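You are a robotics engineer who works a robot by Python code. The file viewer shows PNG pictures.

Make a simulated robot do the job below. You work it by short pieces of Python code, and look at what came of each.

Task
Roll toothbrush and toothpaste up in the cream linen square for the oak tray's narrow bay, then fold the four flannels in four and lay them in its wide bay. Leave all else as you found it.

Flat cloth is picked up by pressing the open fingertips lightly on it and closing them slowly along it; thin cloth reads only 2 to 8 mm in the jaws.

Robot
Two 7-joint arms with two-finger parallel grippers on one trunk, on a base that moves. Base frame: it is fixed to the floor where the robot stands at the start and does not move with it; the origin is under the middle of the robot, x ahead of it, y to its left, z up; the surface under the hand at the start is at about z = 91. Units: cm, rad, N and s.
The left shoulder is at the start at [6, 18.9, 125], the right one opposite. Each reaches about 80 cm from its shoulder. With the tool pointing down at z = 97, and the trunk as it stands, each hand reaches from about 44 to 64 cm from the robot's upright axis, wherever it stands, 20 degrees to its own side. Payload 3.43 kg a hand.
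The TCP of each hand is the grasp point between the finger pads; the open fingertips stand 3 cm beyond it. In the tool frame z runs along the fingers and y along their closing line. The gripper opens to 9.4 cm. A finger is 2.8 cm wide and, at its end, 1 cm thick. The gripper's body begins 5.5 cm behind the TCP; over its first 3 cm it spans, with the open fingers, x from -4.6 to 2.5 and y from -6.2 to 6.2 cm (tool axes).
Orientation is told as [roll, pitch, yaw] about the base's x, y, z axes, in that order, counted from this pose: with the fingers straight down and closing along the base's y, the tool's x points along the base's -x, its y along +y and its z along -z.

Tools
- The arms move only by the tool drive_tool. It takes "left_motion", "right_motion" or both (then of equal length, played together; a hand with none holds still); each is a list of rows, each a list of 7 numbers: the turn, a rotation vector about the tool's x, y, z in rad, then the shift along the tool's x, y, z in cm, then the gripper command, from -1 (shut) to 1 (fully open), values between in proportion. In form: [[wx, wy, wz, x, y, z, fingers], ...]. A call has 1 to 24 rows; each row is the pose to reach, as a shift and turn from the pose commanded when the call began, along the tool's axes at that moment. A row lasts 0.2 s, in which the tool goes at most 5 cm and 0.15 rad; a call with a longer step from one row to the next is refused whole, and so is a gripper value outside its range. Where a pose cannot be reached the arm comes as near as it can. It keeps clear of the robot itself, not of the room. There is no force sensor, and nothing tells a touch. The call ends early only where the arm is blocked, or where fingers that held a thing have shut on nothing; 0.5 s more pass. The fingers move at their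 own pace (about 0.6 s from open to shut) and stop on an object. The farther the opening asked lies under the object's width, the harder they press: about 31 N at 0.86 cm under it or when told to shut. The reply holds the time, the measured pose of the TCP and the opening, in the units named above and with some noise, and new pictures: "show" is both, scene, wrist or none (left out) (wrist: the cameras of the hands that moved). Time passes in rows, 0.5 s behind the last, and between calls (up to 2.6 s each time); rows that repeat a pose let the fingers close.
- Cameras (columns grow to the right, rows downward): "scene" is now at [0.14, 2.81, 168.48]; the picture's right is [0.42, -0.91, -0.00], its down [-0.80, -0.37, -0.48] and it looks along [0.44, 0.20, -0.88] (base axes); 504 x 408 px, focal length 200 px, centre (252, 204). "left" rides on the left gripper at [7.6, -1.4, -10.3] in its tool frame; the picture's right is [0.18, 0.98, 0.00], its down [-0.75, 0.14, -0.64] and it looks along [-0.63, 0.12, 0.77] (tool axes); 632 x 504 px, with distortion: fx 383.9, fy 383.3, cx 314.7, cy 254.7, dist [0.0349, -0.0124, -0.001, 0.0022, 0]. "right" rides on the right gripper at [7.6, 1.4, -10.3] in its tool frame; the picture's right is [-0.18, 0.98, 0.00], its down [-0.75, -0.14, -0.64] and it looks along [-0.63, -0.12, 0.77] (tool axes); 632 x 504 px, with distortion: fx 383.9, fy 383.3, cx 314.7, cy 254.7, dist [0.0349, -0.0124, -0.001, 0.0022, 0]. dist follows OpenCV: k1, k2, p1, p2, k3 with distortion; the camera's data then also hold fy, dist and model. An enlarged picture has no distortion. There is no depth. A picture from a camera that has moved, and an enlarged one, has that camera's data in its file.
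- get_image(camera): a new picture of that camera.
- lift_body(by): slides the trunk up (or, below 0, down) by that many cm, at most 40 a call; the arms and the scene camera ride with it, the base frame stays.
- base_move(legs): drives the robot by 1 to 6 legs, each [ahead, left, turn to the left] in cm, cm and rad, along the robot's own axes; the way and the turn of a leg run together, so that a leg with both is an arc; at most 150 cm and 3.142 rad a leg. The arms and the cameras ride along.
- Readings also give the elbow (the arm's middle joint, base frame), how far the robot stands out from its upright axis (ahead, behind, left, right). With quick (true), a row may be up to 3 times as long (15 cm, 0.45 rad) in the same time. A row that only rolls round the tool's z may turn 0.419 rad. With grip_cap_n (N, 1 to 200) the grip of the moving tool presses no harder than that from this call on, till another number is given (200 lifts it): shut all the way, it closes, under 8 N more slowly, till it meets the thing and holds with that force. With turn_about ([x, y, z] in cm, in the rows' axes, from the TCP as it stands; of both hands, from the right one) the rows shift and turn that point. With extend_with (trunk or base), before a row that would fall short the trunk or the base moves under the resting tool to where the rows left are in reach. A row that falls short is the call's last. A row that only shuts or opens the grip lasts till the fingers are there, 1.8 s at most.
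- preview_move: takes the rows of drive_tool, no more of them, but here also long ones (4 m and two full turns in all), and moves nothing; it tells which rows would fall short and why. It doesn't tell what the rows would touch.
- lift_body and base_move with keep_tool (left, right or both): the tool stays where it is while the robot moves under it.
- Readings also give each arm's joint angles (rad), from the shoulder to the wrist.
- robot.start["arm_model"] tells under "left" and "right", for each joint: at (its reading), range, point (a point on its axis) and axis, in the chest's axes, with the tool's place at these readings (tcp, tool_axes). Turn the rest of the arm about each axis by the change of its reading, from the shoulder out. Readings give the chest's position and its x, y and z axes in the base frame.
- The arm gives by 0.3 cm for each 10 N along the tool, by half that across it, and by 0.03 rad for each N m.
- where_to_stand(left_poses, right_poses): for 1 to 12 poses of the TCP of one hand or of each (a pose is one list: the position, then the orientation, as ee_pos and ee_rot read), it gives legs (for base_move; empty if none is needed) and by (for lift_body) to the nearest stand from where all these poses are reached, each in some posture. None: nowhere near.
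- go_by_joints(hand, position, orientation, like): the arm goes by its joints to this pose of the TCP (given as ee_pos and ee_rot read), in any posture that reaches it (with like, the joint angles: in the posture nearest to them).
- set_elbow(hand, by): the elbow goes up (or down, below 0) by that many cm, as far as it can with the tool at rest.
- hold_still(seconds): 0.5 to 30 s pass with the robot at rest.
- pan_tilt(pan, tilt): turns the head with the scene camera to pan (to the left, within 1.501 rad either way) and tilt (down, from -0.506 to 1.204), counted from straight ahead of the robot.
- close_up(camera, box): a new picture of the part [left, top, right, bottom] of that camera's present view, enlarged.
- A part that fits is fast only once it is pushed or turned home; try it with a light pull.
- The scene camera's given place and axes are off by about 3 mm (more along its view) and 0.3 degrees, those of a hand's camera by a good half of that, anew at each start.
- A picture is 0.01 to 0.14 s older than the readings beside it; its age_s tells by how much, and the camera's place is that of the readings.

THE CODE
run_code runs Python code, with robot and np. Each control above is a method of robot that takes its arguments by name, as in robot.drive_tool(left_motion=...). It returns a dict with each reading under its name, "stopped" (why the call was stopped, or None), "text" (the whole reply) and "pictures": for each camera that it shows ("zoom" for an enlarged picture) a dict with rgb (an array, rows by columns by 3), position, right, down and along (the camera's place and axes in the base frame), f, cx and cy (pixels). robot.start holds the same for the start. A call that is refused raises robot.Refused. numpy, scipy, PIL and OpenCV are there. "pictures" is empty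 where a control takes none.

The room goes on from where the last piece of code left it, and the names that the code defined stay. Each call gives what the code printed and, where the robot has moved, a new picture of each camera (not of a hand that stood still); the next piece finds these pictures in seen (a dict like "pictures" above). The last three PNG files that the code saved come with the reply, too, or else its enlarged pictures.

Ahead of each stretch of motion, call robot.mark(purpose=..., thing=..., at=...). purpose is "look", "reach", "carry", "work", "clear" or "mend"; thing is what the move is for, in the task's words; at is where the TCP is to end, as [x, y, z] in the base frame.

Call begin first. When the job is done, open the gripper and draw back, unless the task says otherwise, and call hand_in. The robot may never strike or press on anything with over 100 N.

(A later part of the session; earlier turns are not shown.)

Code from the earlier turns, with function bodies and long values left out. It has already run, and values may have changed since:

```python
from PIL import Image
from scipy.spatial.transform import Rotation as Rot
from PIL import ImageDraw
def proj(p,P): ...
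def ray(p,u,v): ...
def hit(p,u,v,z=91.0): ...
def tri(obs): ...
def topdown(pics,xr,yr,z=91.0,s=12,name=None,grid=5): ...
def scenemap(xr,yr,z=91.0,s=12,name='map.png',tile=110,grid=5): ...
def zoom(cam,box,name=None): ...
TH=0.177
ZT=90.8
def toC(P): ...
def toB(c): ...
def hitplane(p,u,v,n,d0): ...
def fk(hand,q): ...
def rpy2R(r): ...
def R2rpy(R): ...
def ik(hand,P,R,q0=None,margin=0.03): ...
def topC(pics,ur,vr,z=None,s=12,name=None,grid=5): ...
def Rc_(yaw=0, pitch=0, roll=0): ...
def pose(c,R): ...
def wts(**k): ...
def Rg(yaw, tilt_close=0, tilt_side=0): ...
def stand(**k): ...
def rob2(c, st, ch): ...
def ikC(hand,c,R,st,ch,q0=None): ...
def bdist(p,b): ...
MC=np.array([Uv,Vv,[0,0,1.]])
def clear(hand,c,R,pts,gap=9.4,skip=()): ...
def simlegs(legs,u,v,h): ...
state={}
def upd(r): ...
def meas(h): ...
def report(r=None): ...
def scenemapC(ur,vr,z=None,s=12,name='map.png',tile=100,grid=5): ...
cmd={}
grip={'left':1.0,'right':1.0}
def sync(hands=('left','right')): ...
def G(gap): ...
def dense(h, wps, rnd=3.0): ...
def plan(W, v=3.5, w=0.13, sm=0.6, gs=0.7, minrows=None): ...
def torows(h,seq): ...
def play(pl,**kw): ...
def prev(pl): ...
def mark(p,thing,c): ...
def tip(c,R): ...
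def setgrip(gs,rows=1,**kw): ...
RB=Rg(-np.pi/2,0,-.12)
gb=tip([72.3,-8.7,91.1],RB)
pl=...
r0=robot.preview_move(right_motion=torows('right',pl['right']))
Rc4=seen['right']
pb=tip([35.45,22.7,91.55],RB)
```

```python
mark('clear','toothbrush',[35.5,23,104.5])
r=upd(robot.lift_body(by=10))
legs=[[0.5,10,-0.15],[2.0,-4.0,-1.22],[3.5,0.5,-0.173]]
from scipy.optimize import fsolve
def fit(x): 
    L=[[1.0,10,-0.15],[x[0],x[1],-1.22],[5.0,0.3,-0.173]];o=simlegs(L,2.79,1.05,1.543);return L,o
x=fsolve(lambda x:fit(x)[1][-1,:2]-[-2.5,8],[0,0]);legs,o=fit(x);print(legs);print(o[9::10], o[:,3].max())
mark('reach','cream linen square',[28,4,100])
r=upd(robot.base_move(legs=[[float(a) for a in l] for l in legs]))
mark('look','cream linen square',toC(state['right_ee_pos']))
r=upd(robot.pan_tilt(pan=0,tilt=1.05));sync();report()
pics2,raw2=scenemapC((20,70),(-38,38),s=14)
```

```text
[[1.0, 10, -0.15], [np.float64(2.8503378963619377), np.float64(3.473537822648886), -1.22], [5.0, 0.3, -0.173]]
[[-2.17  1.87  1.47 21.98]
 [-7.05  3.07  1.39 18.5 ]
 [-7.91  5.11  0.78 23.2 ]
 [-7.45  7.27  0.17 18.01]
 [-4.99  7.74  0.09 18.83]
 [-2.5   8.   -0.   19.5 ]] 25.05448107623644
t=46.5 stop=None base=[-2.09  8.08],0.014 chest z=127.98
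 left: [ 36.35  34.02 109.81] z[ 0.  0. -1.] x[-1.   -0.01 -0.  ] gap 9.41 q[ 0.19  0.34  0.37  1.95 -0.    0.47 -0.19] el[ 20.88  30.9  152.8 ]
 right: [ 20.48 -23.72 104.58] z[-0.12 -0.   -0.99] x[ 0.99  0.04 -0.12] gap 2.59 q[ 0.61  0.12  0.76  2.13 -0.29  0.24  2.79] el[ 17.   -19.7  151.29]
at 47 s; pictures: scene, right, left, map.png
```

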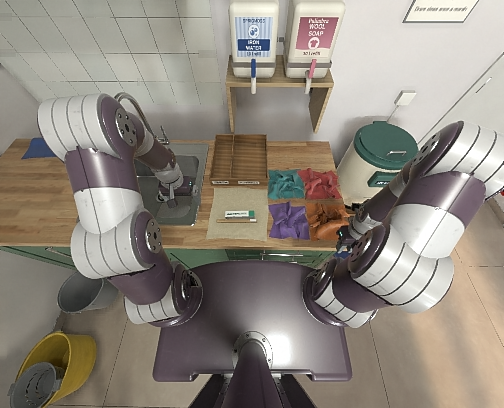

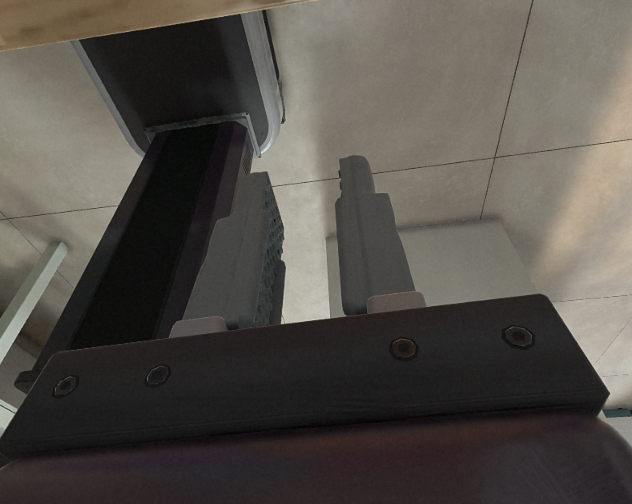

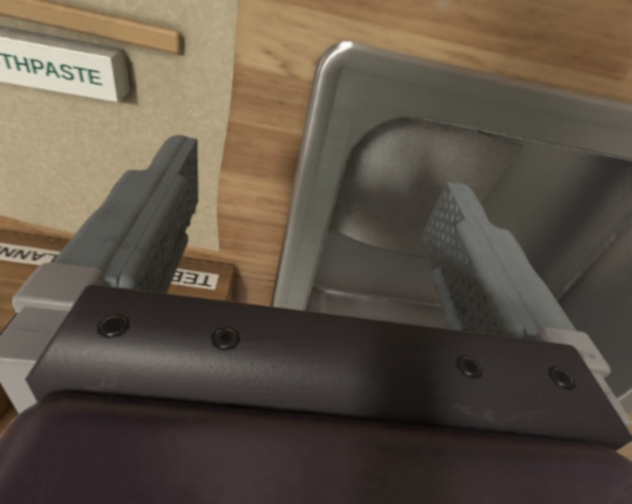

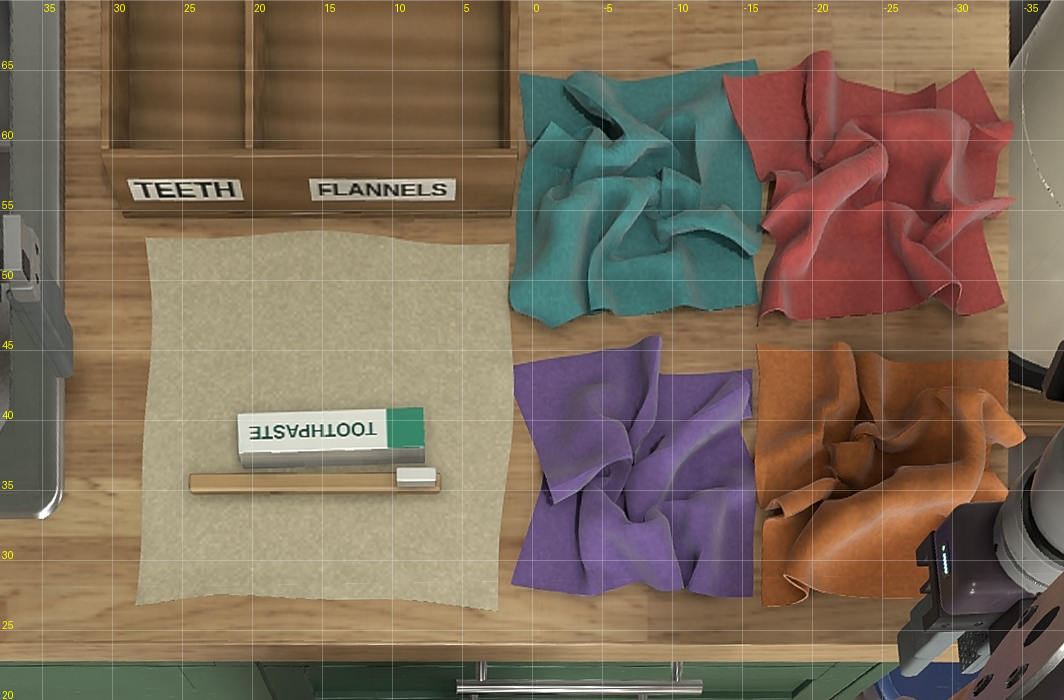

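```python
RLh=Rg(-np.pi/2);RRh=Rg(np.pi/2)
mark('reach','cream linen square',[28.3,5.8,94])
pl=plan({'left':[([35,32,107],Rg(-.5),G(7)),([32,28,103],Rg(-1.05),G(5)),([28.4,24.8,97.2],RLh,G(3.3))],
         'right':[([28,-14,104],Rg(-np.pi/2)),([30,-3,102],Rg(0)),([28.2,5.8,97.2],RRh,G(3.3))]},v=4,w=0.24)
print(len(pl['left']))
r0=robot.preview_move(left_motion=torows('left',pl['left']),right_motion=torows('right',pl['right']));print(r0['text'])
print(np.array(torows('right',pl['right']))[::3])
```

```text
21
right hand would fall short: row 14, 15, 16, 17 (row 14: joint 7 at its end (1 is at the shoulder); short by 0.9 cm and 3.316 rad; another posture of the arm reaches the last pose; with extend_with the robot looks for a place from which the rows are in reach)
[[ -0.01   0.01  -0.1    0.52  -0.61  -0.02  -0.45]
 [ -0.05   0.05  -0.8    4.15  -4.91  -0.18  -0.45]
 [ -0.09   0.09  -1.5    7.72  -9.28  -0.3   -0.45]
 [ -0.13   0.06  -2.21   9.11 -14.15   0.4   -0.45]
 [ -0.17   0.02  -2.92  10.32 -19.07   1.18  -0.45]
 [  0.16   0.04   2.65  10.34 -23.3    3.05  -0.4 ]
 [  0.11   0.08   1.94   9.96 -27.3    5.29  -0.33]]
at 47 s; pictures: scene
```

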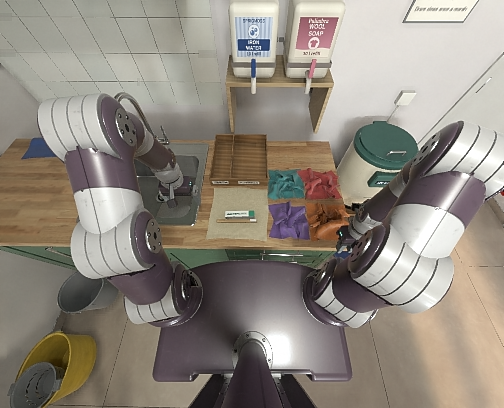

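```python
def torows(h,seq):
    P0,Rr=cmd[h];rows=[];last=np.zeros(3)
    for P,R,g in seq:
        rv=Rot.from_matrix(Rr.T@R).as_rotvec();n=np.linalg.norm(rv)
        if n>1e-6:
            alt=rv*(1-2*np.pi/n)
            if np.linalg.norm(alt-last)<np.linalg.norm(rv-last): rv=alt
        last=rv;rows.append([float(x) for x in np.r_[rv,Rr.T@(P-P0),np.clip(g,-1,1)]])
    return rows
def prev(pl,quiet=False):
    N=len(next(iter(pl.values())));idx=np.unique(np.linspace(0,N-1,min(N,24)).round().astype(int))
    r=robot.preview_move(**{h+'_motion':torows(h,[pl[h][i] for i in idx]) for h in pl})
    ok='every row is in reach' in r['text'] and 'fall short' not in r['text']
    if not(quiet and ok): print(N,'rows:',r['text'])
    return ok
if prev(pl):
    r=play(pl,quick=True);report()
```

```text
21 rows: every row is in reach
left 21 rows; err [ 0.03  0.07 -0.02] rot 0.002 gap 3.39
right 21 rows; err [-0.01  0.08  0.07] rot 0.004 gap 3.2
t=51.3 stop=None base=[-2.09  8.08],0.014 chest z=127.62
 left: [28.43 24.87 97.18] z[-0. -0. -1.] x[ 0.  1. -0.] gap 3.39 q[-0.11  0.43  0.75  1.99 -0.05 -0.03 -1.43] el[ 25.6   25.08 144.91]
 right: [28.19  5.88 97.27] z[ 0.  0. -1.] x[-0. -1. -0.] gap 3.2 q[-0.57  0.72  0.31  2.11 -1.11 -0.    0.13] el[ 25.05   3.75 144.92]
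at 51 s; pictures: scene, right, left
```

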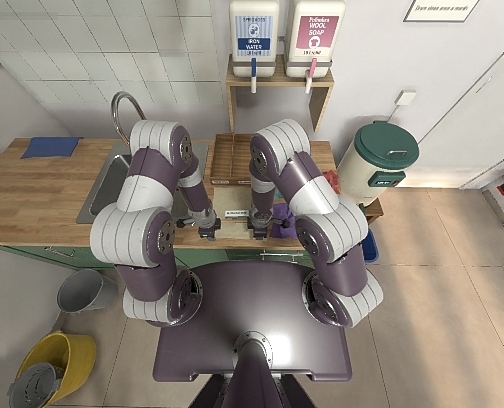

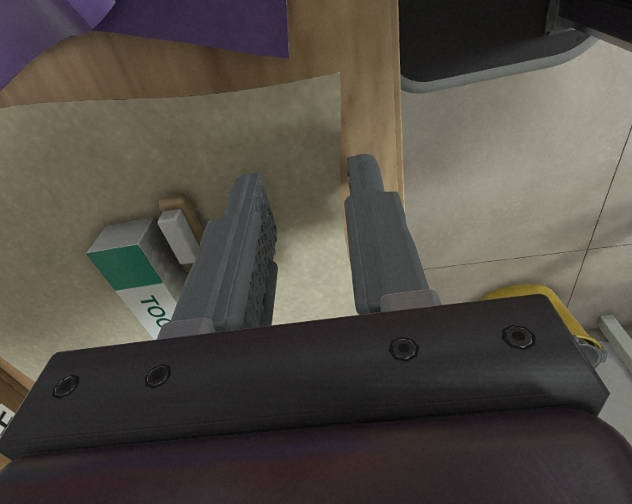

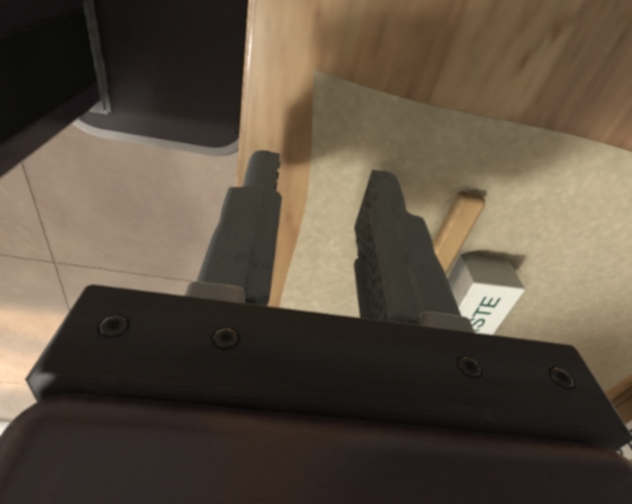

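```python
Lp=seen['left'];Rp=seen['right']
print('R',[toC(hit(Rp,*uv,91.0)) for uv in [(340,72),(342,130),(346,230),(400,50)]])
print('L',[toC(hit(Lp,*uv,91.0)) for uv in [(317,72),(312,160),(298,240),(249,50)]])
S2=pics2[0]
def best(pics,c):
    # the enlarged tile that shows counter point c most centrally
    b=None
    for p in pics[1:]:
        uv,_=proj(p,toB(c));d=np.abs(uv-[252,204]).max()
        if b is None or d<b[0]: b=(d,p,uv)
    return b[1],b[2]
for c,p,uv in [([26.4,2.5,ZT],Rp,(340,72)),([26.8,28.3,ZT],Lp,(317,72))]:
    q,w=best(pics2,c);X,e=tri([(q,*w),(p,*uv)]);print(toC(X),e)
```

```text
R [array([26.57,  2.78, 91.  ]), array([26.82,  5.13, 91.  ]), array([27.37, 10.55, 91.  ]), array([24.21,  2.45, 91.  ])]
L [array([27.9 , 28.25, 91.  ]), array([28.37, 24.52, 91.  ]), array([28.46, 19.78, 91.  ]), array([25.19, 28.54, 91.  ])]
[26.45  2.64 91.03] [array([-1.6, -1.6]), array([ 2.5, -4.2])]
[27.53 28.27 90.02] [array([ 3.3, -5.1]), array([-8.8, -9. ])]
at 51 s; pictures: none, as the robot has not moved
```

```python
def toolpt(p,h,u,v,z=3.0):
    P,R=meas(h);d=ray(p,u,v);o=R.T@(p['position']-P);dd=R.T@d;return o+dd*(z-o[2])/dd[2]
print('L',[toolpt(Lp,'left',*uv) for uv in [(279,153),(257,151),(373,170),(390,173)]])
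print('R',[toolpt(Rp,'right',*uv) for uv in [(258,173),(240,175),(349,156),(371,155)]])
def overlay(box,name,pts=None):
    z=zoom('scene',box);im=Image.fromarray(z['rgb']).resize((1008,816),Image.BICUBIC);d=ImageDraw.Draw(im)
    for h in('left','right'):
        P,R=meas(h);g=state[h+'_finger_gap']/2
        for s in(-1,1):
            q=[proj(z,P+R@[x,s*y,3])[0]*2 for x,y in[(-1.2,g),(1.2,g),(1.2,g+.9),(-1.2,g+.9),(-1.2,g)]]
            d.line([tuple(a) for a in q],fill=(255,0,0))
    im.save(name);return z
zo=overlay([190,195,280,268],'a.png')
```

```text
L [array([ 1.25, -1.56,  3.  ]), array([ 1.18, -2.36,  3.  ]), array([1.21, 2.03, 3.  ]), array([1.2, 2.7, 3. ])]
R [array([ 1.05, -1.98,  3.  ]), array([ 1.1 , -2.68,  3.  ]), array([1.1, 1.5, 3. ]), array([0.98, 2.3 , 3.  ])]
at 51 s; pictures: a.png
```

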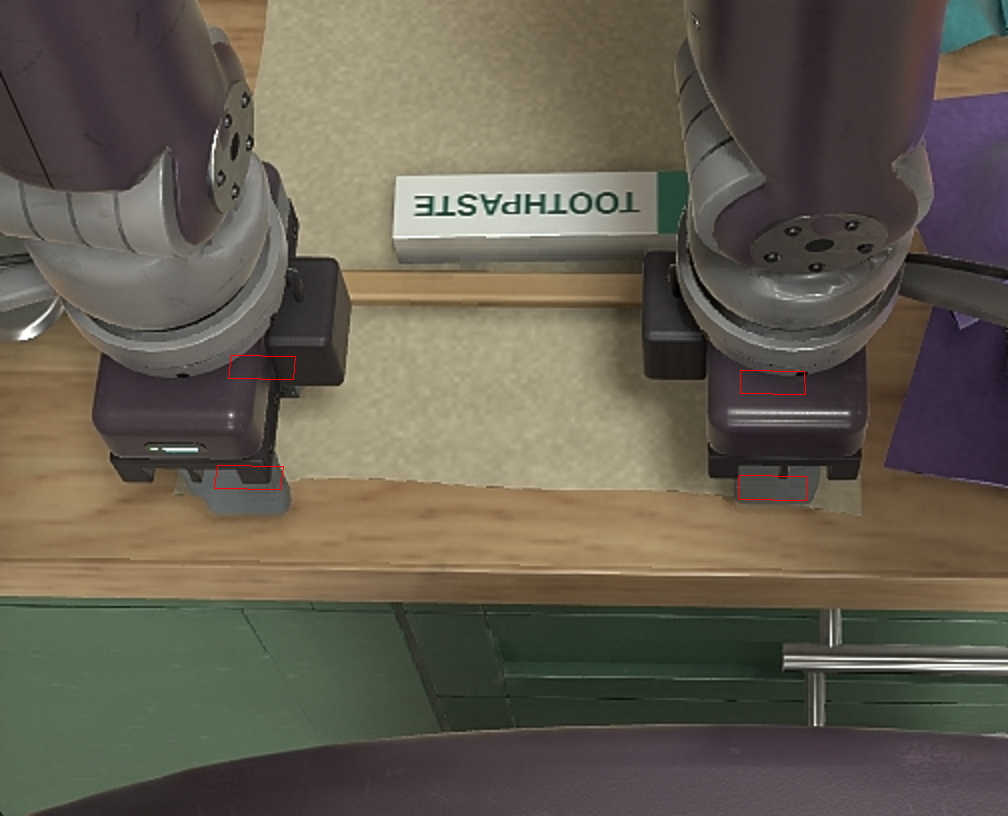

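```python
sync()
r=play(plan({'left':[([29.7,24.8,95.3],RLh),([29.7,24.8,94.0],RLh)],'right':[([28.2,5.8,95.3],RRh),([28.2,5.8,94.0],RRh)]},v=[1.5,0.7]))
```

```text
left 5 rows; err [-0.05  0.02  0.12] rot 0.004 gap 3.3
right 5 rows; err [ 0.03 -0.01 -0.08] rot 0.007 gap 3.2
at 53 s; pictures: scene, right, left
```

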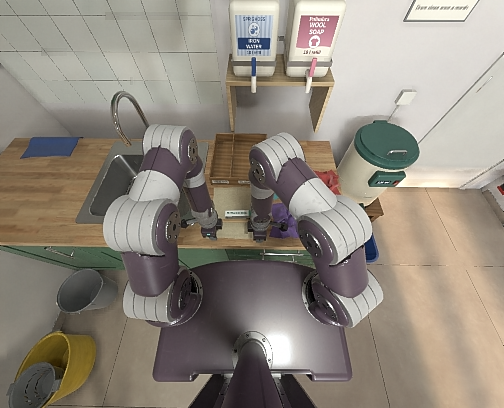

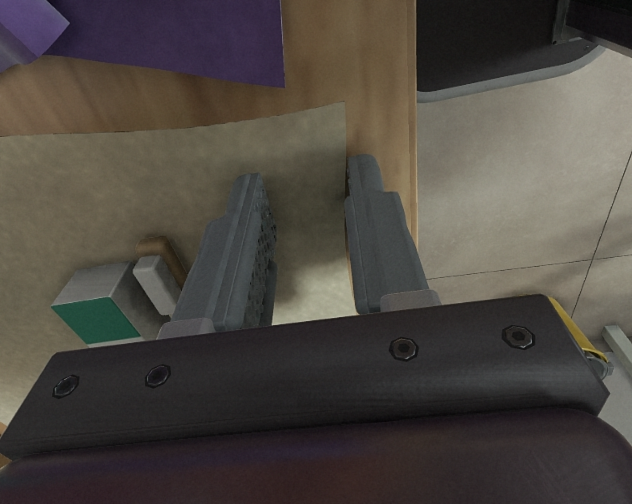

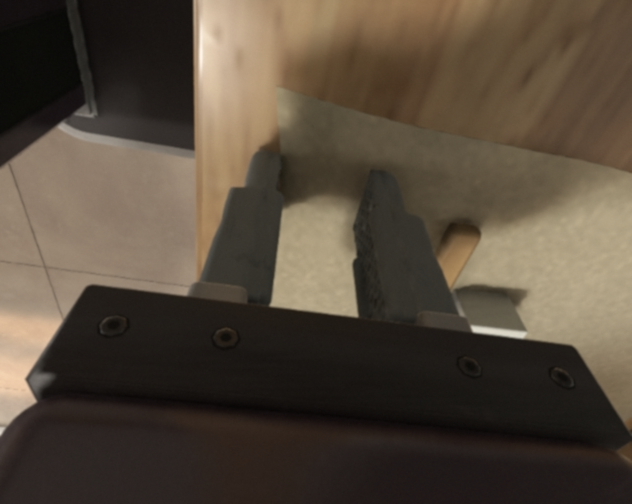

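```python
def step(d,rows=1,**kw):
    pl={h:[(cmd[h][0]+MC.T@np.array(v,float)*(i+1)/rows,cmd[h][1],grip[h]) for i in range(rows)] for h,v in d.items()}
    return play(pl,**kw)
r=step({'left':[0,0,-.2],'right':[0,0,-.45]})
```

```text
left 1 rows; err [-0.04  0.01  0.31] rot 0.004 gap 3.26
right 1 rows; err [0.   0.   0.33] rot 0.007 gap 3.2
at 54 s; pictures: scene
```

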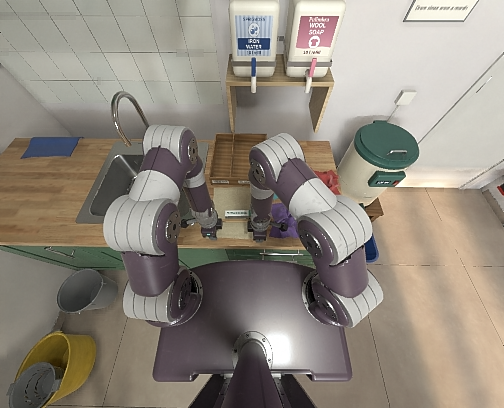

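```python
def pinch(hands,rows=6,dz=0.1,shift=None,**kw):
    pl={}
    for h in hands:
        s=np.zeros(3) if shift is None else MC.T@np.array(shift[h],float)
        pl[h]=[(cmd[h][0]+(s+[0,0,dz])*min(1,(i+1)/rows),cmd[h][1],grip[h]+(-1-grip[h])*min(1,(i+1)/rows)) for i in range(rows+2)]
    return play(pl,**kw)
mark('work','cream linen square',[28.2,5.8,93.7])
r=pinch(['left','right'],grip_cap_n=30)
zl=zoom('left',[200,80,440,272],'a.png');zr=zoom('right',[190,80,430,272],'b.png')
```

```text
left 8 rows; err [-0.06 -0.06  0.22] rot 0.004 gap 0.19
right 8 rows; err [-0.04  0.04  0.26] rot 0.009 gap 0.83
at 62 s; pictures: scene, right, left, a.png, b.png
```

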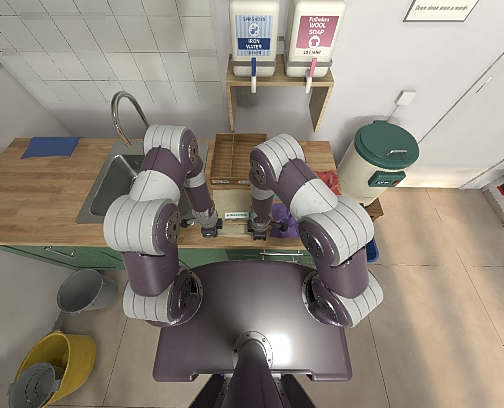

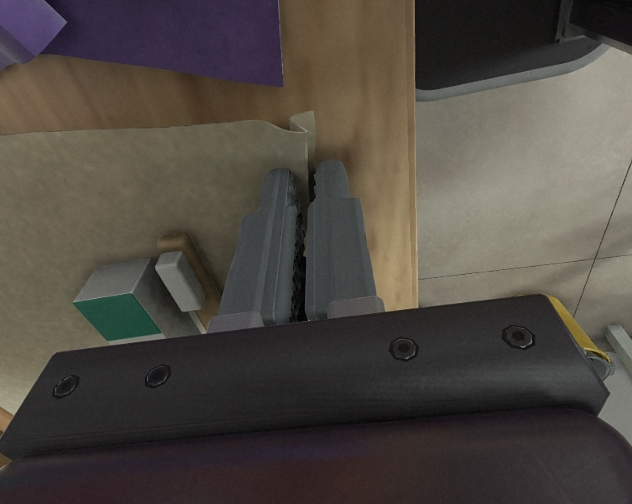

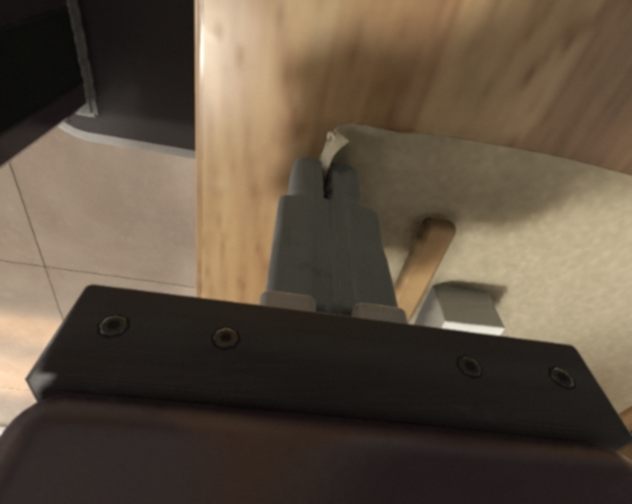

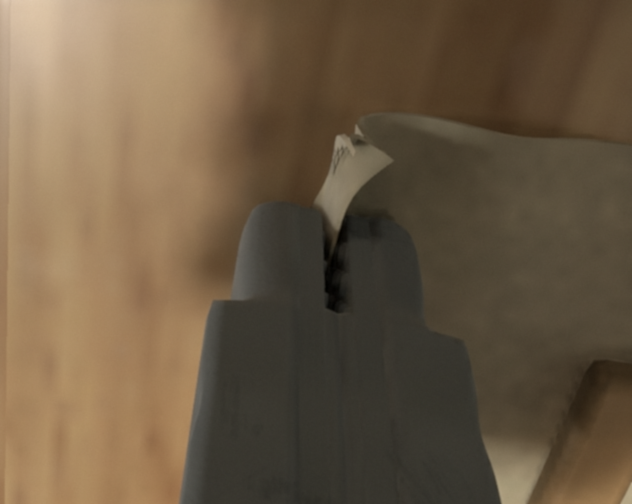

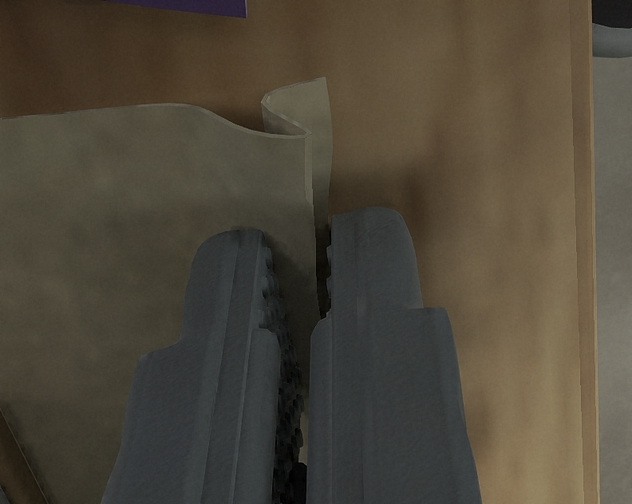

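```python
pics3,raw3=scenemapC((22,58),(-2,32),s=22,grid=2)
for ch in (127.6,):
  for t in (.3,.4,.5,.6):
    for h,v in (('left',24.8),('right',5.8)):
        R=Rc_(-np.pi/2 if h=='left' else np.pi/2,-t)
        q,e,pts=ikC(h,tip([39,v,94],R),R,(-2.09,8.08,.014),ch,state[h+'_joint angles']);print(t,h,round(e,2),q)
```

```text
0.3 left 0.0 [-0.07  0.87  0.38  1.48  0.02  0.72 -1.54]
0.3 right 0.0 [-0.36  0.96  0.28  1.41  0.15  0.78 -1.32]
0.4 left 0.0 [-0.06  0.96  0.33  1.38  0.03  0.88 -1.54]
0.4 right 0.0 [-0.35  1.08  0.17  1.35  0.17  0.93 -1.34]
0.5 left 0.8 [-0.06  1.26 -0.22  1.63  0.03  0.93 -1.55]
0.5 right 1.57 [-0.33  1.28 -0.22  1.56  0.2   0.93 -1.37]
0.6 left 2.68 [-0.06  1.27 -0.22  1.64  0.03  0.93 -1.55]
0.6 right 3.4 [-0.32  1.29 -0.22  1.57  0.23  0.93 -1.4 ]
at 65 s; pictures: map.png
```

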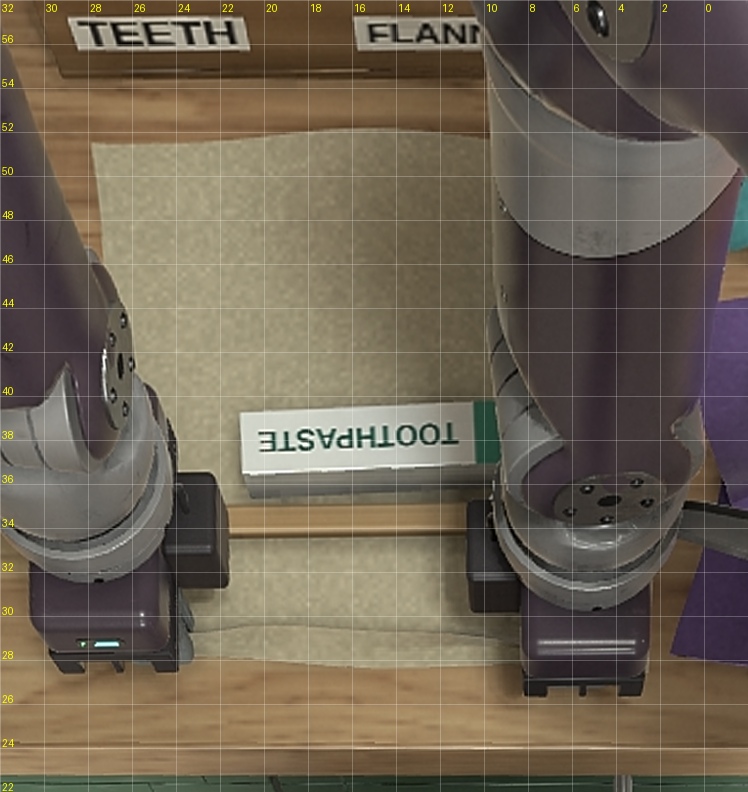

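```python
OFF={'left':np.array([0.85,0,0.23]),'right':np.zeros(3)}
def TP(h,c,R,g=None): return (tip(c,R)+OFF[h],R,g)      # waypoint by true finger-tip point
def tips(h):
    P,R=meas(h);return toC(P+3*R[:,2])-OFF[h]
YAW={'left':-np.pi/2,'right':np.pi/2}
W={}
for h,v in (('left',24.8),('right',5.8)):
    W[h]=[TP(h,[u,v,z],Rc_(YAW[h],-t)) for u,z,t in [(29.0,93.3,0),(31.2,95.2,.08),(34.5,95.7,.2),(37.3,95.1,.31),(38.8,94.0,.38)]]
pl=plan(W,v=1.4,w=.1)
mark('work','cream linen square',W['right'][-1][0])
if prev(pl,True): r=play(pl)
zl=zoom('left',[170,40,510,311],'a.png');zr=zoom('right',[120,40,460,311],'b.png')
```

```text
left 12 rows; err [-0.   -0.07  0.05] rot 0.002 gap 0.19
right 12 rows; err [-0.55 -0.15  0.12] rot 0.066 gap 0.16
at 69 s; pictures: scene, right, left, a.png, b.png
```

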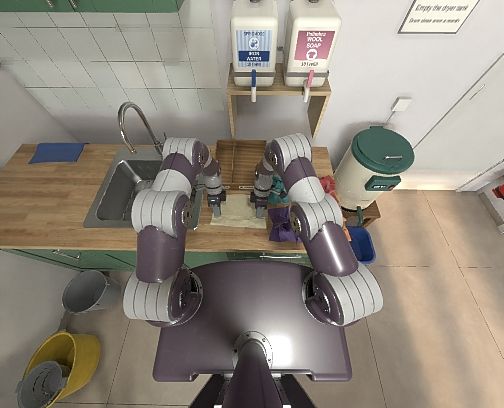

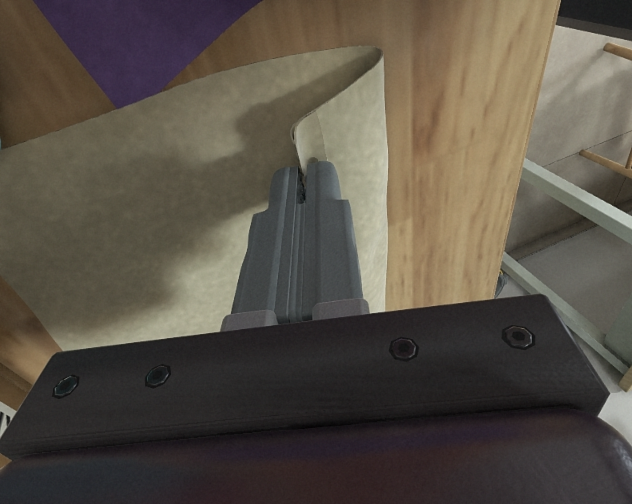

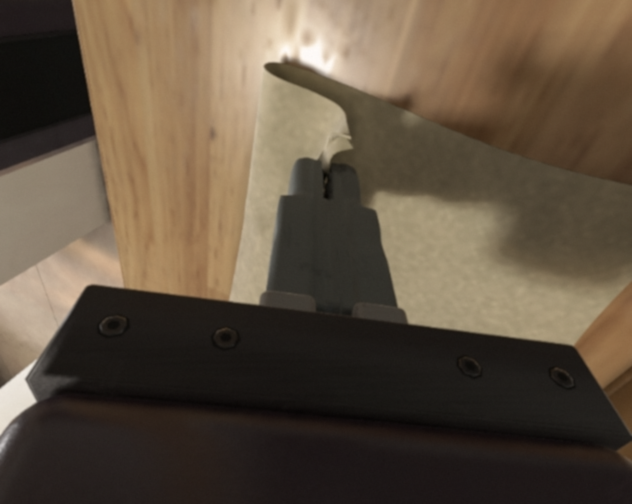

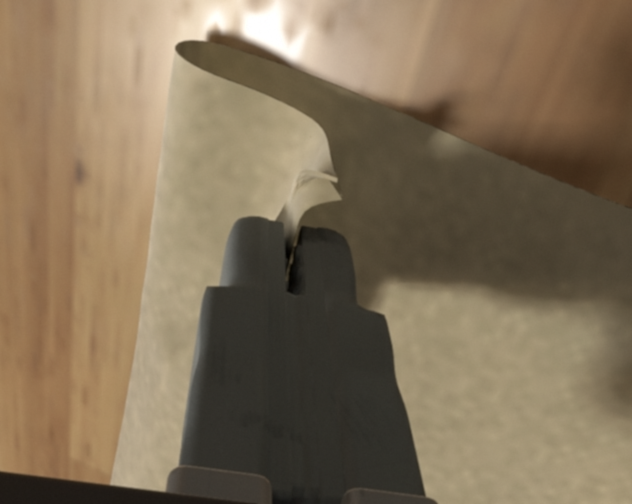

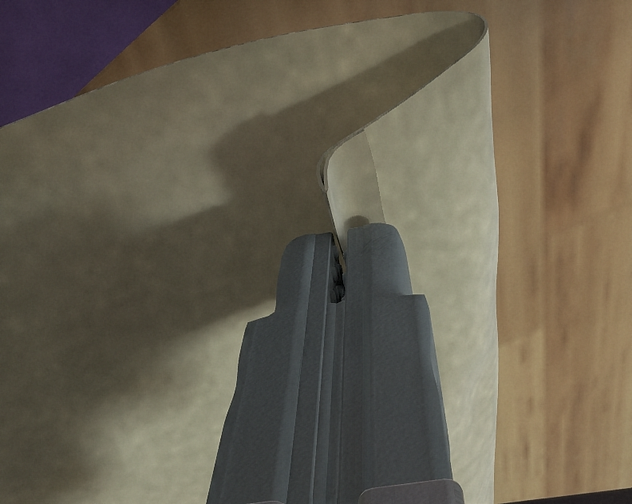

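```python
report()
pics3,raw3=scenemapC((22,58),(-2,32),s=22,grid=2)
print(tips('left'),tips('right'))
```

```text
t=69.4 stop=None base=[-2.09  8.08],0.014 chest z=131.94
 left: [40.76 24.73 97.07] z[-0.37  0.   -0.93] x[-0.  1.  0.] gap 0.19 q[-0.07  1.03  0.4   1.24  0.03  0.84 -1.53] el[ 32.79  25.54 138.91]
 right: [39.36  5.65 96.91] z[-0.36  0.07 -0.93] x[-0.02 -1.   -0.06] gap 0.16 q[-0.32  1.34 -0.22  1.6  -2.88 -0.77  1.7 ] el[ 33.17  -0.34 139.39]
[38.8  24.73 94.05] [38.27  5.85 94.12]
at 69 s; pictures: map.png
```

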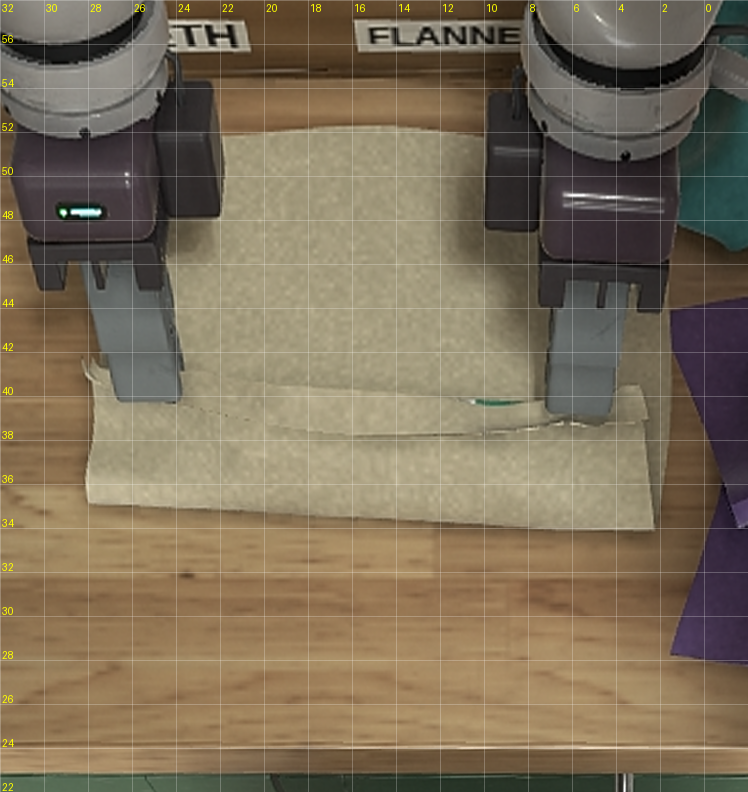

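```python
sync()
W={}
for h,v in (('left',24.8),('right',5.6)):
    R=cmd[h][1]
    W[h]=[TP(h,[39.9,v,93.3],R),TP(h,[40.5,v,92.3],R)]
pl=plan(W,v=0.9)
mark('work','cream linen square',W['right'][-1][0])
r=play(pl)
pics3,raw3=scenemapC((22,58),(-2,32),s=22,grid=2)
```

```text
left 5 rows; err [-1.08  0.01  1.32] rot 0.0 gap 0.19
right 5 rows; err [-2.12  0.29  1.65] rot 0.018 gap 0.16
at 70 s; pictures: scene, left, map.png
```

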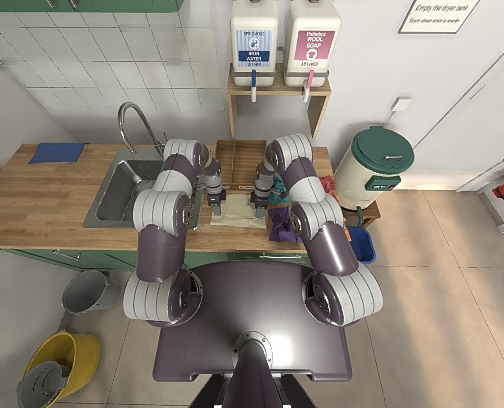

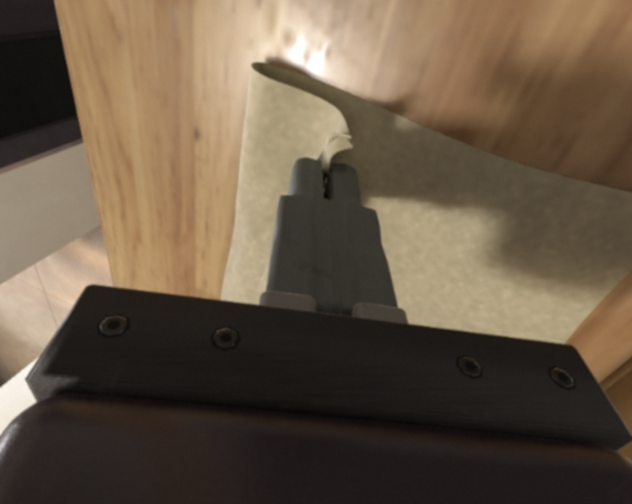

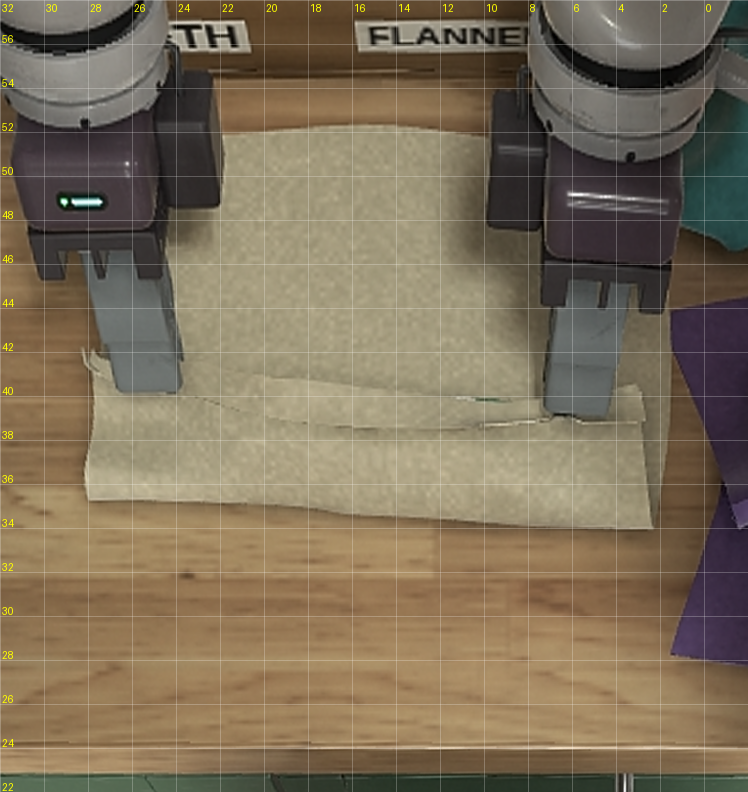

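```python
print(r['text'][:900]);sync()
def curst():
    x,y,hd=state['robot x, y, heading'];c=toC([x,y,0]);return (c[0],c[1],hd-TH),state['chest position'][2]
def ikq(h,c,R,q0=None):
    st,ch=curst();return ikC(h,c,R,st,ch,state[h+'_joint angles'] if q0 is None else q0)
for t in (.38,.55):
  for roll in (.07,.15,.22,.3):
    R=Rc_(np.pi/2,-t,roll);q,e,_=ikq('right',tip([40.5,5.6,92.5],R),R);print(t,roll,round(e,2),q)
```

```text
time_s: 70.4
left_ee_pos: [36.36, 31.71, 96.64]
left_ee_rot: [-0.379, 0.001, -1.393]
left_finger_gap: 0.19
left_joint angles: [-0.07, 1.065, 0.382, 1.21, 0.024, 0.862, -1.536]
left_elbow: [28.0, 31.0, 138.2]
right_ee_pos: [37.86, 12.55, 96.74]
right_ee_rot: [0.377, -0.077, 1.714]
right_finger_gap: 0.16
right_joint angles: [-0.309, 1.346, -0.22, 1.597, -2.855, -0.768, 1.672]
right_elbow: [32.91, 5.3, 139.19]
right hand out of reach, approached as far as the arm can: row 2 (row 2: joint 3, 5 at its end (1 is at the shoulder); short by 0.9 cm and 0.017 rad)
left joints allow a turn about the tool's z of: [1.396, -4.538]
right joints allow a turn about the tool's z of: [1.222, -4.538]
trunk travel left (down, up): [-89.2, 9.8]
robot x, y, heading: [-3.48, 7.59, 0.191]
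stands out: [57.0, 24.0, 26.0, 27.0]
chest position: [-3.79, 7.81, 131.94]
chest axes: [[0.9817, 0.1906, -0.0025], [-0.1906, 
0.38 0.07 1.06 [-0.29  1.42 -0.22  1.48 -2.83 -0.81  1.63]
0.38 0.15 0.0 [-0.27  1.43 -0.23  1.48 -2.81 -0.82  1.58]
0.38 0.22 0.0 [-0.23  1.43 -0.23  1.49 -2.72 -0.81  1.47]
0.38 0.3 0.0 [-0.2   1.43 -0.22  1.51 -2.63 -0.82  1.35]
0.55 0.07 1.51 [-0.26  1.55 -0.22  1.22 -2.83 -1.11  1.66]
0.55 0.15 0.1 [-0.25  1.56 -0.22  1.2  -2.83 -1.13  1.62]
0.55 0.22 0.0 [-0.22  1.58 -0.26  1.24 -2.78 -1.12  1.55]
0.55 0.3 0.0 [-0.18  1.58 -0.26  1.26 -2.71 -1.11  1.47]
at 70 s; pictures: none, as the robot has not moved
```

```python
def play(pl,**kw):
    N=len(next(iter(pl.values())));k=int(np.ceil(N/24));edges=np.linspace(0,N,k+1).round().astype(int)
    for a,b in zip(edges[:-1],edges[1:]):
        r=upd(robot.drive_tool(**{h+'_motion':torows(h,pl[h][a:b]) for h in pl},**kw))
        for h in pl: cmd[h]=pl[h][b-1][:2];grip[h]=pl[h][b-1][2]
        odd=[l for l in r['text'].split('\n') if 'short' in l or 'out of reach' in l or 'block' in l]
        if r['stopped'] or odd:
            print('STOPPED',r['stopped'],odd);sync(pl.keys())
            for h in pl:
                if grip[h]>-1: grip[h]=G(state[h+'_finger_gap'])
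            r['bad']=True;return r
    for h in pl: print(h,N,'rows; err',MC@(meas(h)[0]-cmd[h][0]),'rot',round(Rot.from_matrix(meas(h)[1].T@cmd[h][1]).magnitude(),3),'gap',state[h+'_finger_gap'],'J5,6,7',state[h+'_joint angles'][4:])
    r['bad']=False;return r
Rl=Rc_(-np.pi/2,-.38);Rr=Rc_(np.pi/2,-.38,.22)
pl=plan({'left':[TP('left',[40.1,24.8,93.4],Rl),TP('left',[40.6,24.8,92.4],Rl)],'right':[TP('right',[39.9,5.6,93.5],Rr),TP('right',[40.6,5.6,92.4],Rr)]},v=0.9,w=.08)
r=play(pl)
pics3,raw3=scenemapC((22,58),(-2,32),s=22,grid=2)
```

```text
left 5 rows; err [-0.07  0.04  0.04] rot 0.001 gap 0.19 J5,6,7 [0.026, 0.89, -1.538]
right 5 rows; err [0.04 0.06 0.  ] rot 0.005 gap 0.16 J5,6,7 [-2.723, -0.817, 1.463]
at 72 s; pictures: scene, right, left, map.png
```

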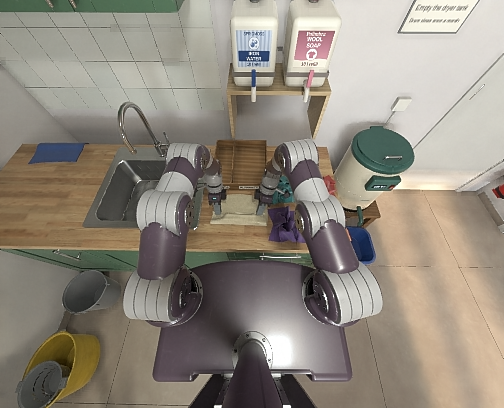

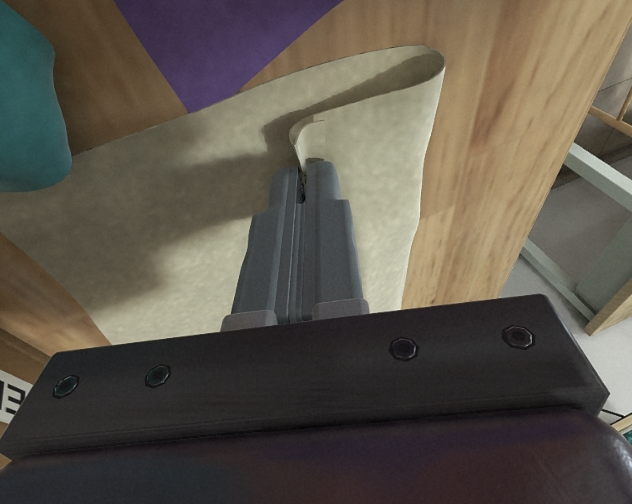

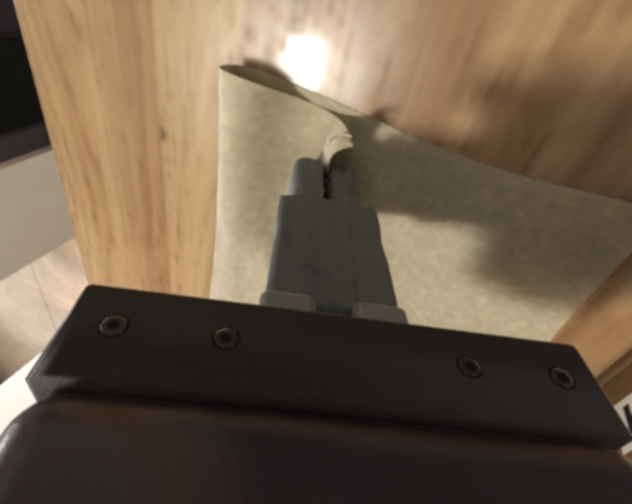

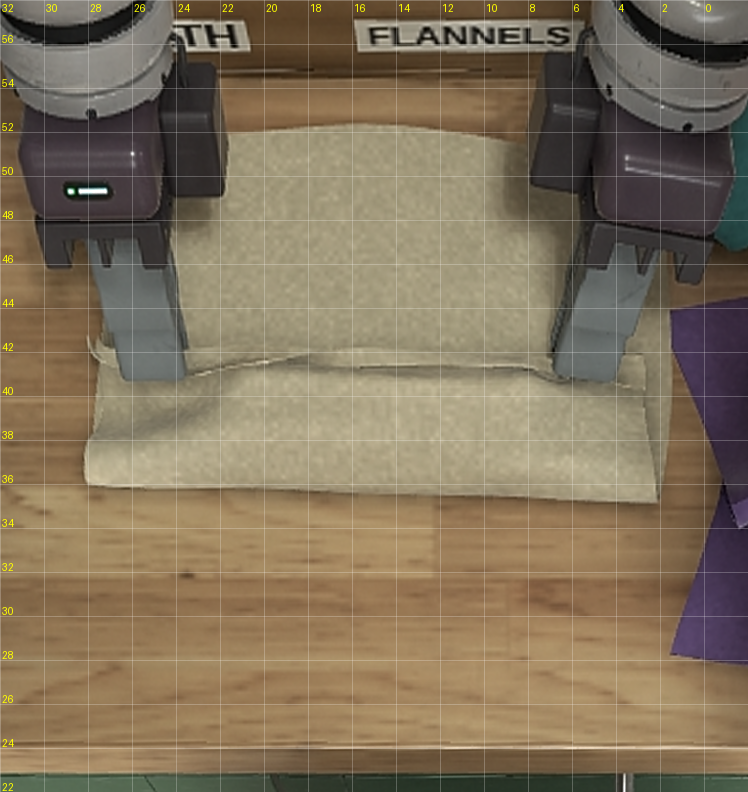

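```python
mark('clear','cream linen square',[46,5.6,101])
pl=plan({'left':[TP('left',[41.6,24.8,92.7],Rl,G(2.6)),TP('left',[43.6,24.8,93.2],Rc_(-np.pi/2,-.28)),TP('left',[45.5,24.8,97],Rc_(-np.pi/2,-.12),G(3.0))],
 'right':[TP('right',[41.6,5.6,92.8],Rr,G(2.6)),TP('right',[43.6,5.6,93.3],Rc_(np.pi/2,-.3,.22)),TP('right',[44.5,5.6,99],Rc_(np.pi/2,-.2,.22),G(3.0))]},v=[.6,1.2,2.5],w=.08,gs=.3)
if prev(pl,True): r=play(pl)
pics3,raw3=scenemapC((22,58),(-2,32),s=22,grid=2)
```

```text
left 7 rows; err [ 0.01 -0.01 -0.02] rot 0.003 gap 2.91 J5,6,7 [0.012, 0.663, -1.524]
right 7 rows; err [-0.03  0.    0.  ] rot 0.004 gap 2.94 J5,6,7 [-2.731, -0.702, 1.471]
at 74 s; pictures: scene, right, left, map.png
```

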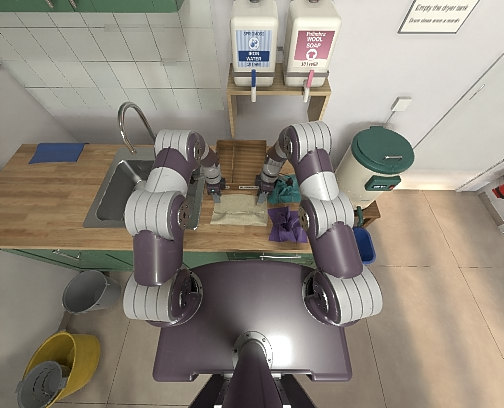

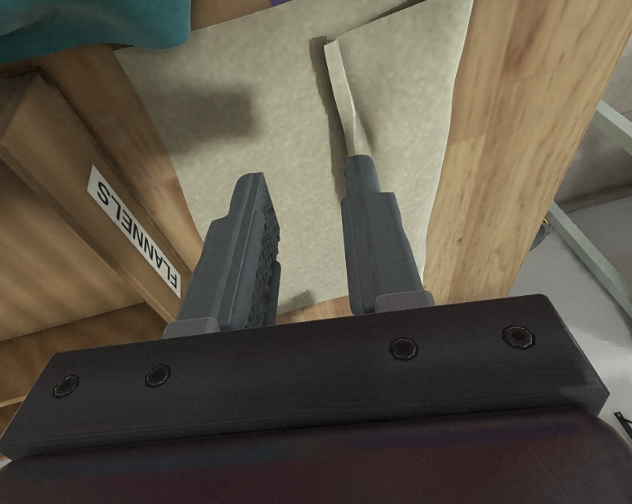

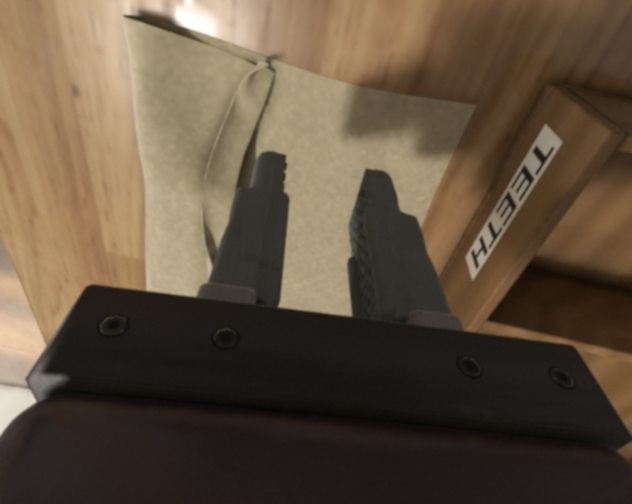

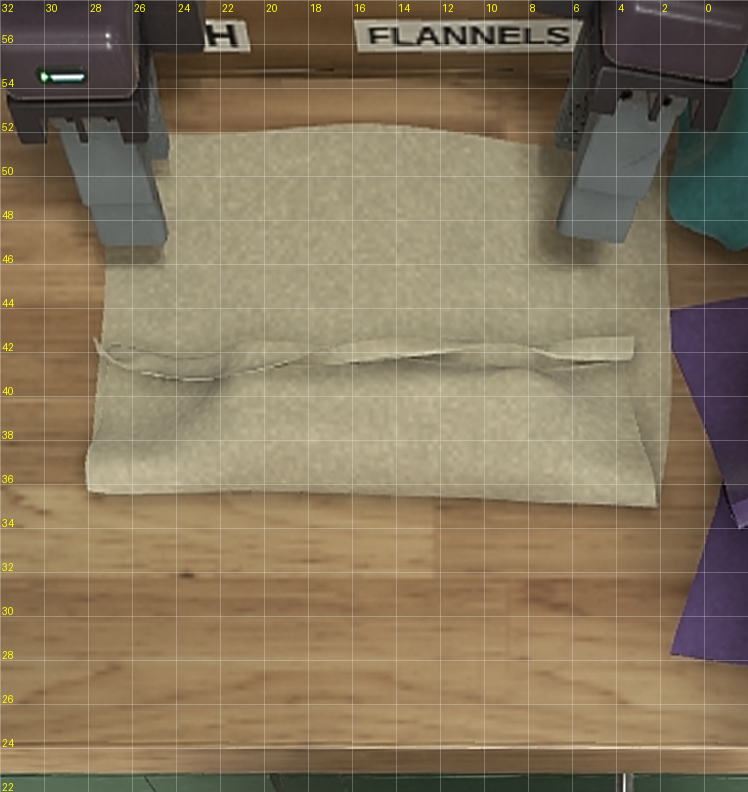

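```python
Lp=seen['left'];Rp=seen['right']
CAMOFF={'left':np.array([0,0.23,0]),'right':np.array([0,-0.22,0])}
def hitH(h,p,u,v,z=90.95):
    # true counter point from a hand picture taken at the present pose
    R=meas(h)[1];return toC(hit(p,u,v,z+OFF[h][2])-R@CAMOFF[h])-OFF[h]
print('L',[hitH('left',Lp,*uv) for uv in [(475,105),(450,165),(425,220)]])
print('R',[hitH('right',Rp,*uv) for uv in [(114,51),(150,120),(178,180)]])
```

```text
L [array([51.73, 27.54, 90.98]), array([51.84, 24.46, 90.98]), array([51.86, 20.92, 90.98])]
R [array([50.91,  1.97, 90.99]), array([51.05,  5.36, 90.99]), array([51.4 ,  9.29, 90.99])]
at 74 s; pictures: none, as the robot has not moved
```

```python
sync()
Rl=Rc_(-np.pi/2);Rr=Rc_(np.pi/2,0,.21)
mark('reach','cream linen square',tip([49.95,5.5,90.9],Rr))
pl=plan({'left':[TP('left',[50.2,24.5,94],Rl,G(2.6)),TP('left',[50.65,24.5,92.0],Rl),TP('left',[50.65,24.5,90.62],Rl)],
 'right':[TP('right',[49.5,5.5,94.2],Rr,G(2.6)),TP('right',[49.95,5.5,92.2],Rr),TP('right',[49.95,5.5,90.85],Rr)]},v=[2.8,1.5,.7],w=.1)
if prev(pl,True): r=play(pl)
print(state['chest position'])
```

```text
left 7 rows; err [-0.   -0.    0.33] rot 0.004 gap 2.59 J5,6,7 [-0.002, 0.586, -1.511]
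right 7 rows; err [-0.05  0.07  0.21] rot 0.006 gap 2.66 J5,6,7 [-2.681, -0.473, 1.391]
[-3.91, 7.73, 131.96]
at 76 s; pictures: scene, right, left
```

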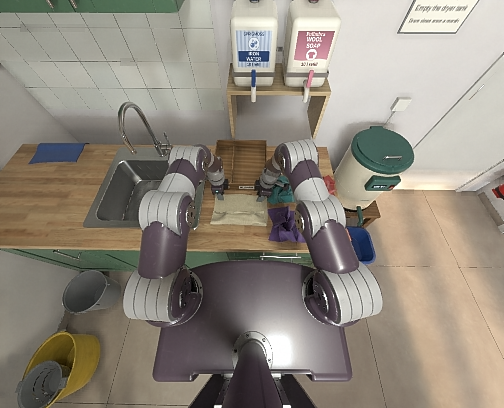

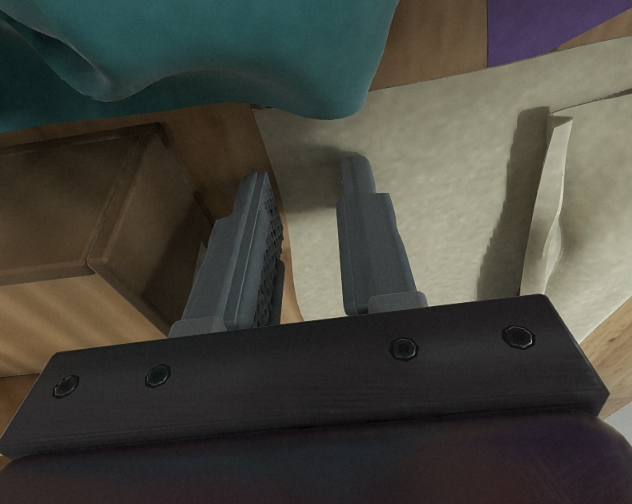

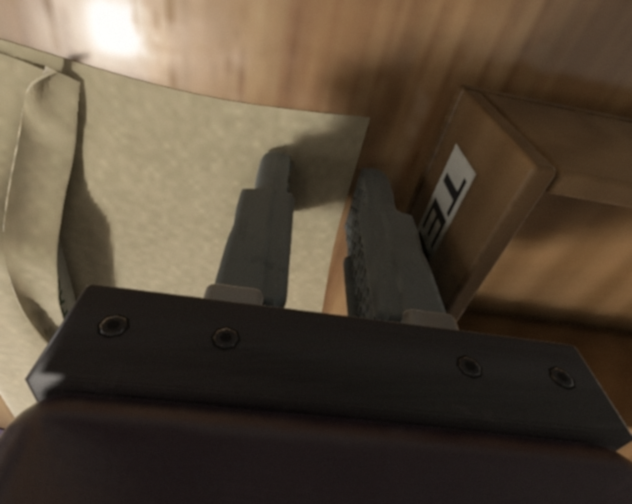

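```python
def pinch(hands,rows=3,dz=0.05,shift=None,**kw):
    pl={}
    for h in hands:
        s=np.zeros(3) if shift is None else MC.T@np.array(shift[h],float)
        g0=grip[h];gs=[g0+(G(1.35)-g0)*(i+1)/rows for i in range(rows)]+[-1,-1,-1]
        pl[h]=[(cmd[h][0]+(s+[0,0,dz])*min(1,(i+1)/(rows+1)),cmd[h][1],g) for i,g in enumerate(gs)]
    return play(pl,**kw)
mark('work','cream linen square',toC(cmd['right'][0]))
r=pinch(['left','right'],grip_cap_n=30)
zl=zoom('left',[200,80,440,272],'a.png');zr=zoom('right',[190,80,430,272],'b.png')
pics3,raw3=scenemapC((22,58),(-2,32),s=22,grid=2)
```

```text
left 6 rows; err [ 0.02 -0.02  0.29] rot 0.005 gap 0.19 J5,6,7 [-0.003, 0.586, -1.508]
right 6 rows; err [-0.01  0.02  0.16] rot 0.004 gap 0.19 J5,6,7 [-2.681, -0.476, 1.393]
at 83 s; pictures: scene, right, left, a.png, b.png, map.png
```

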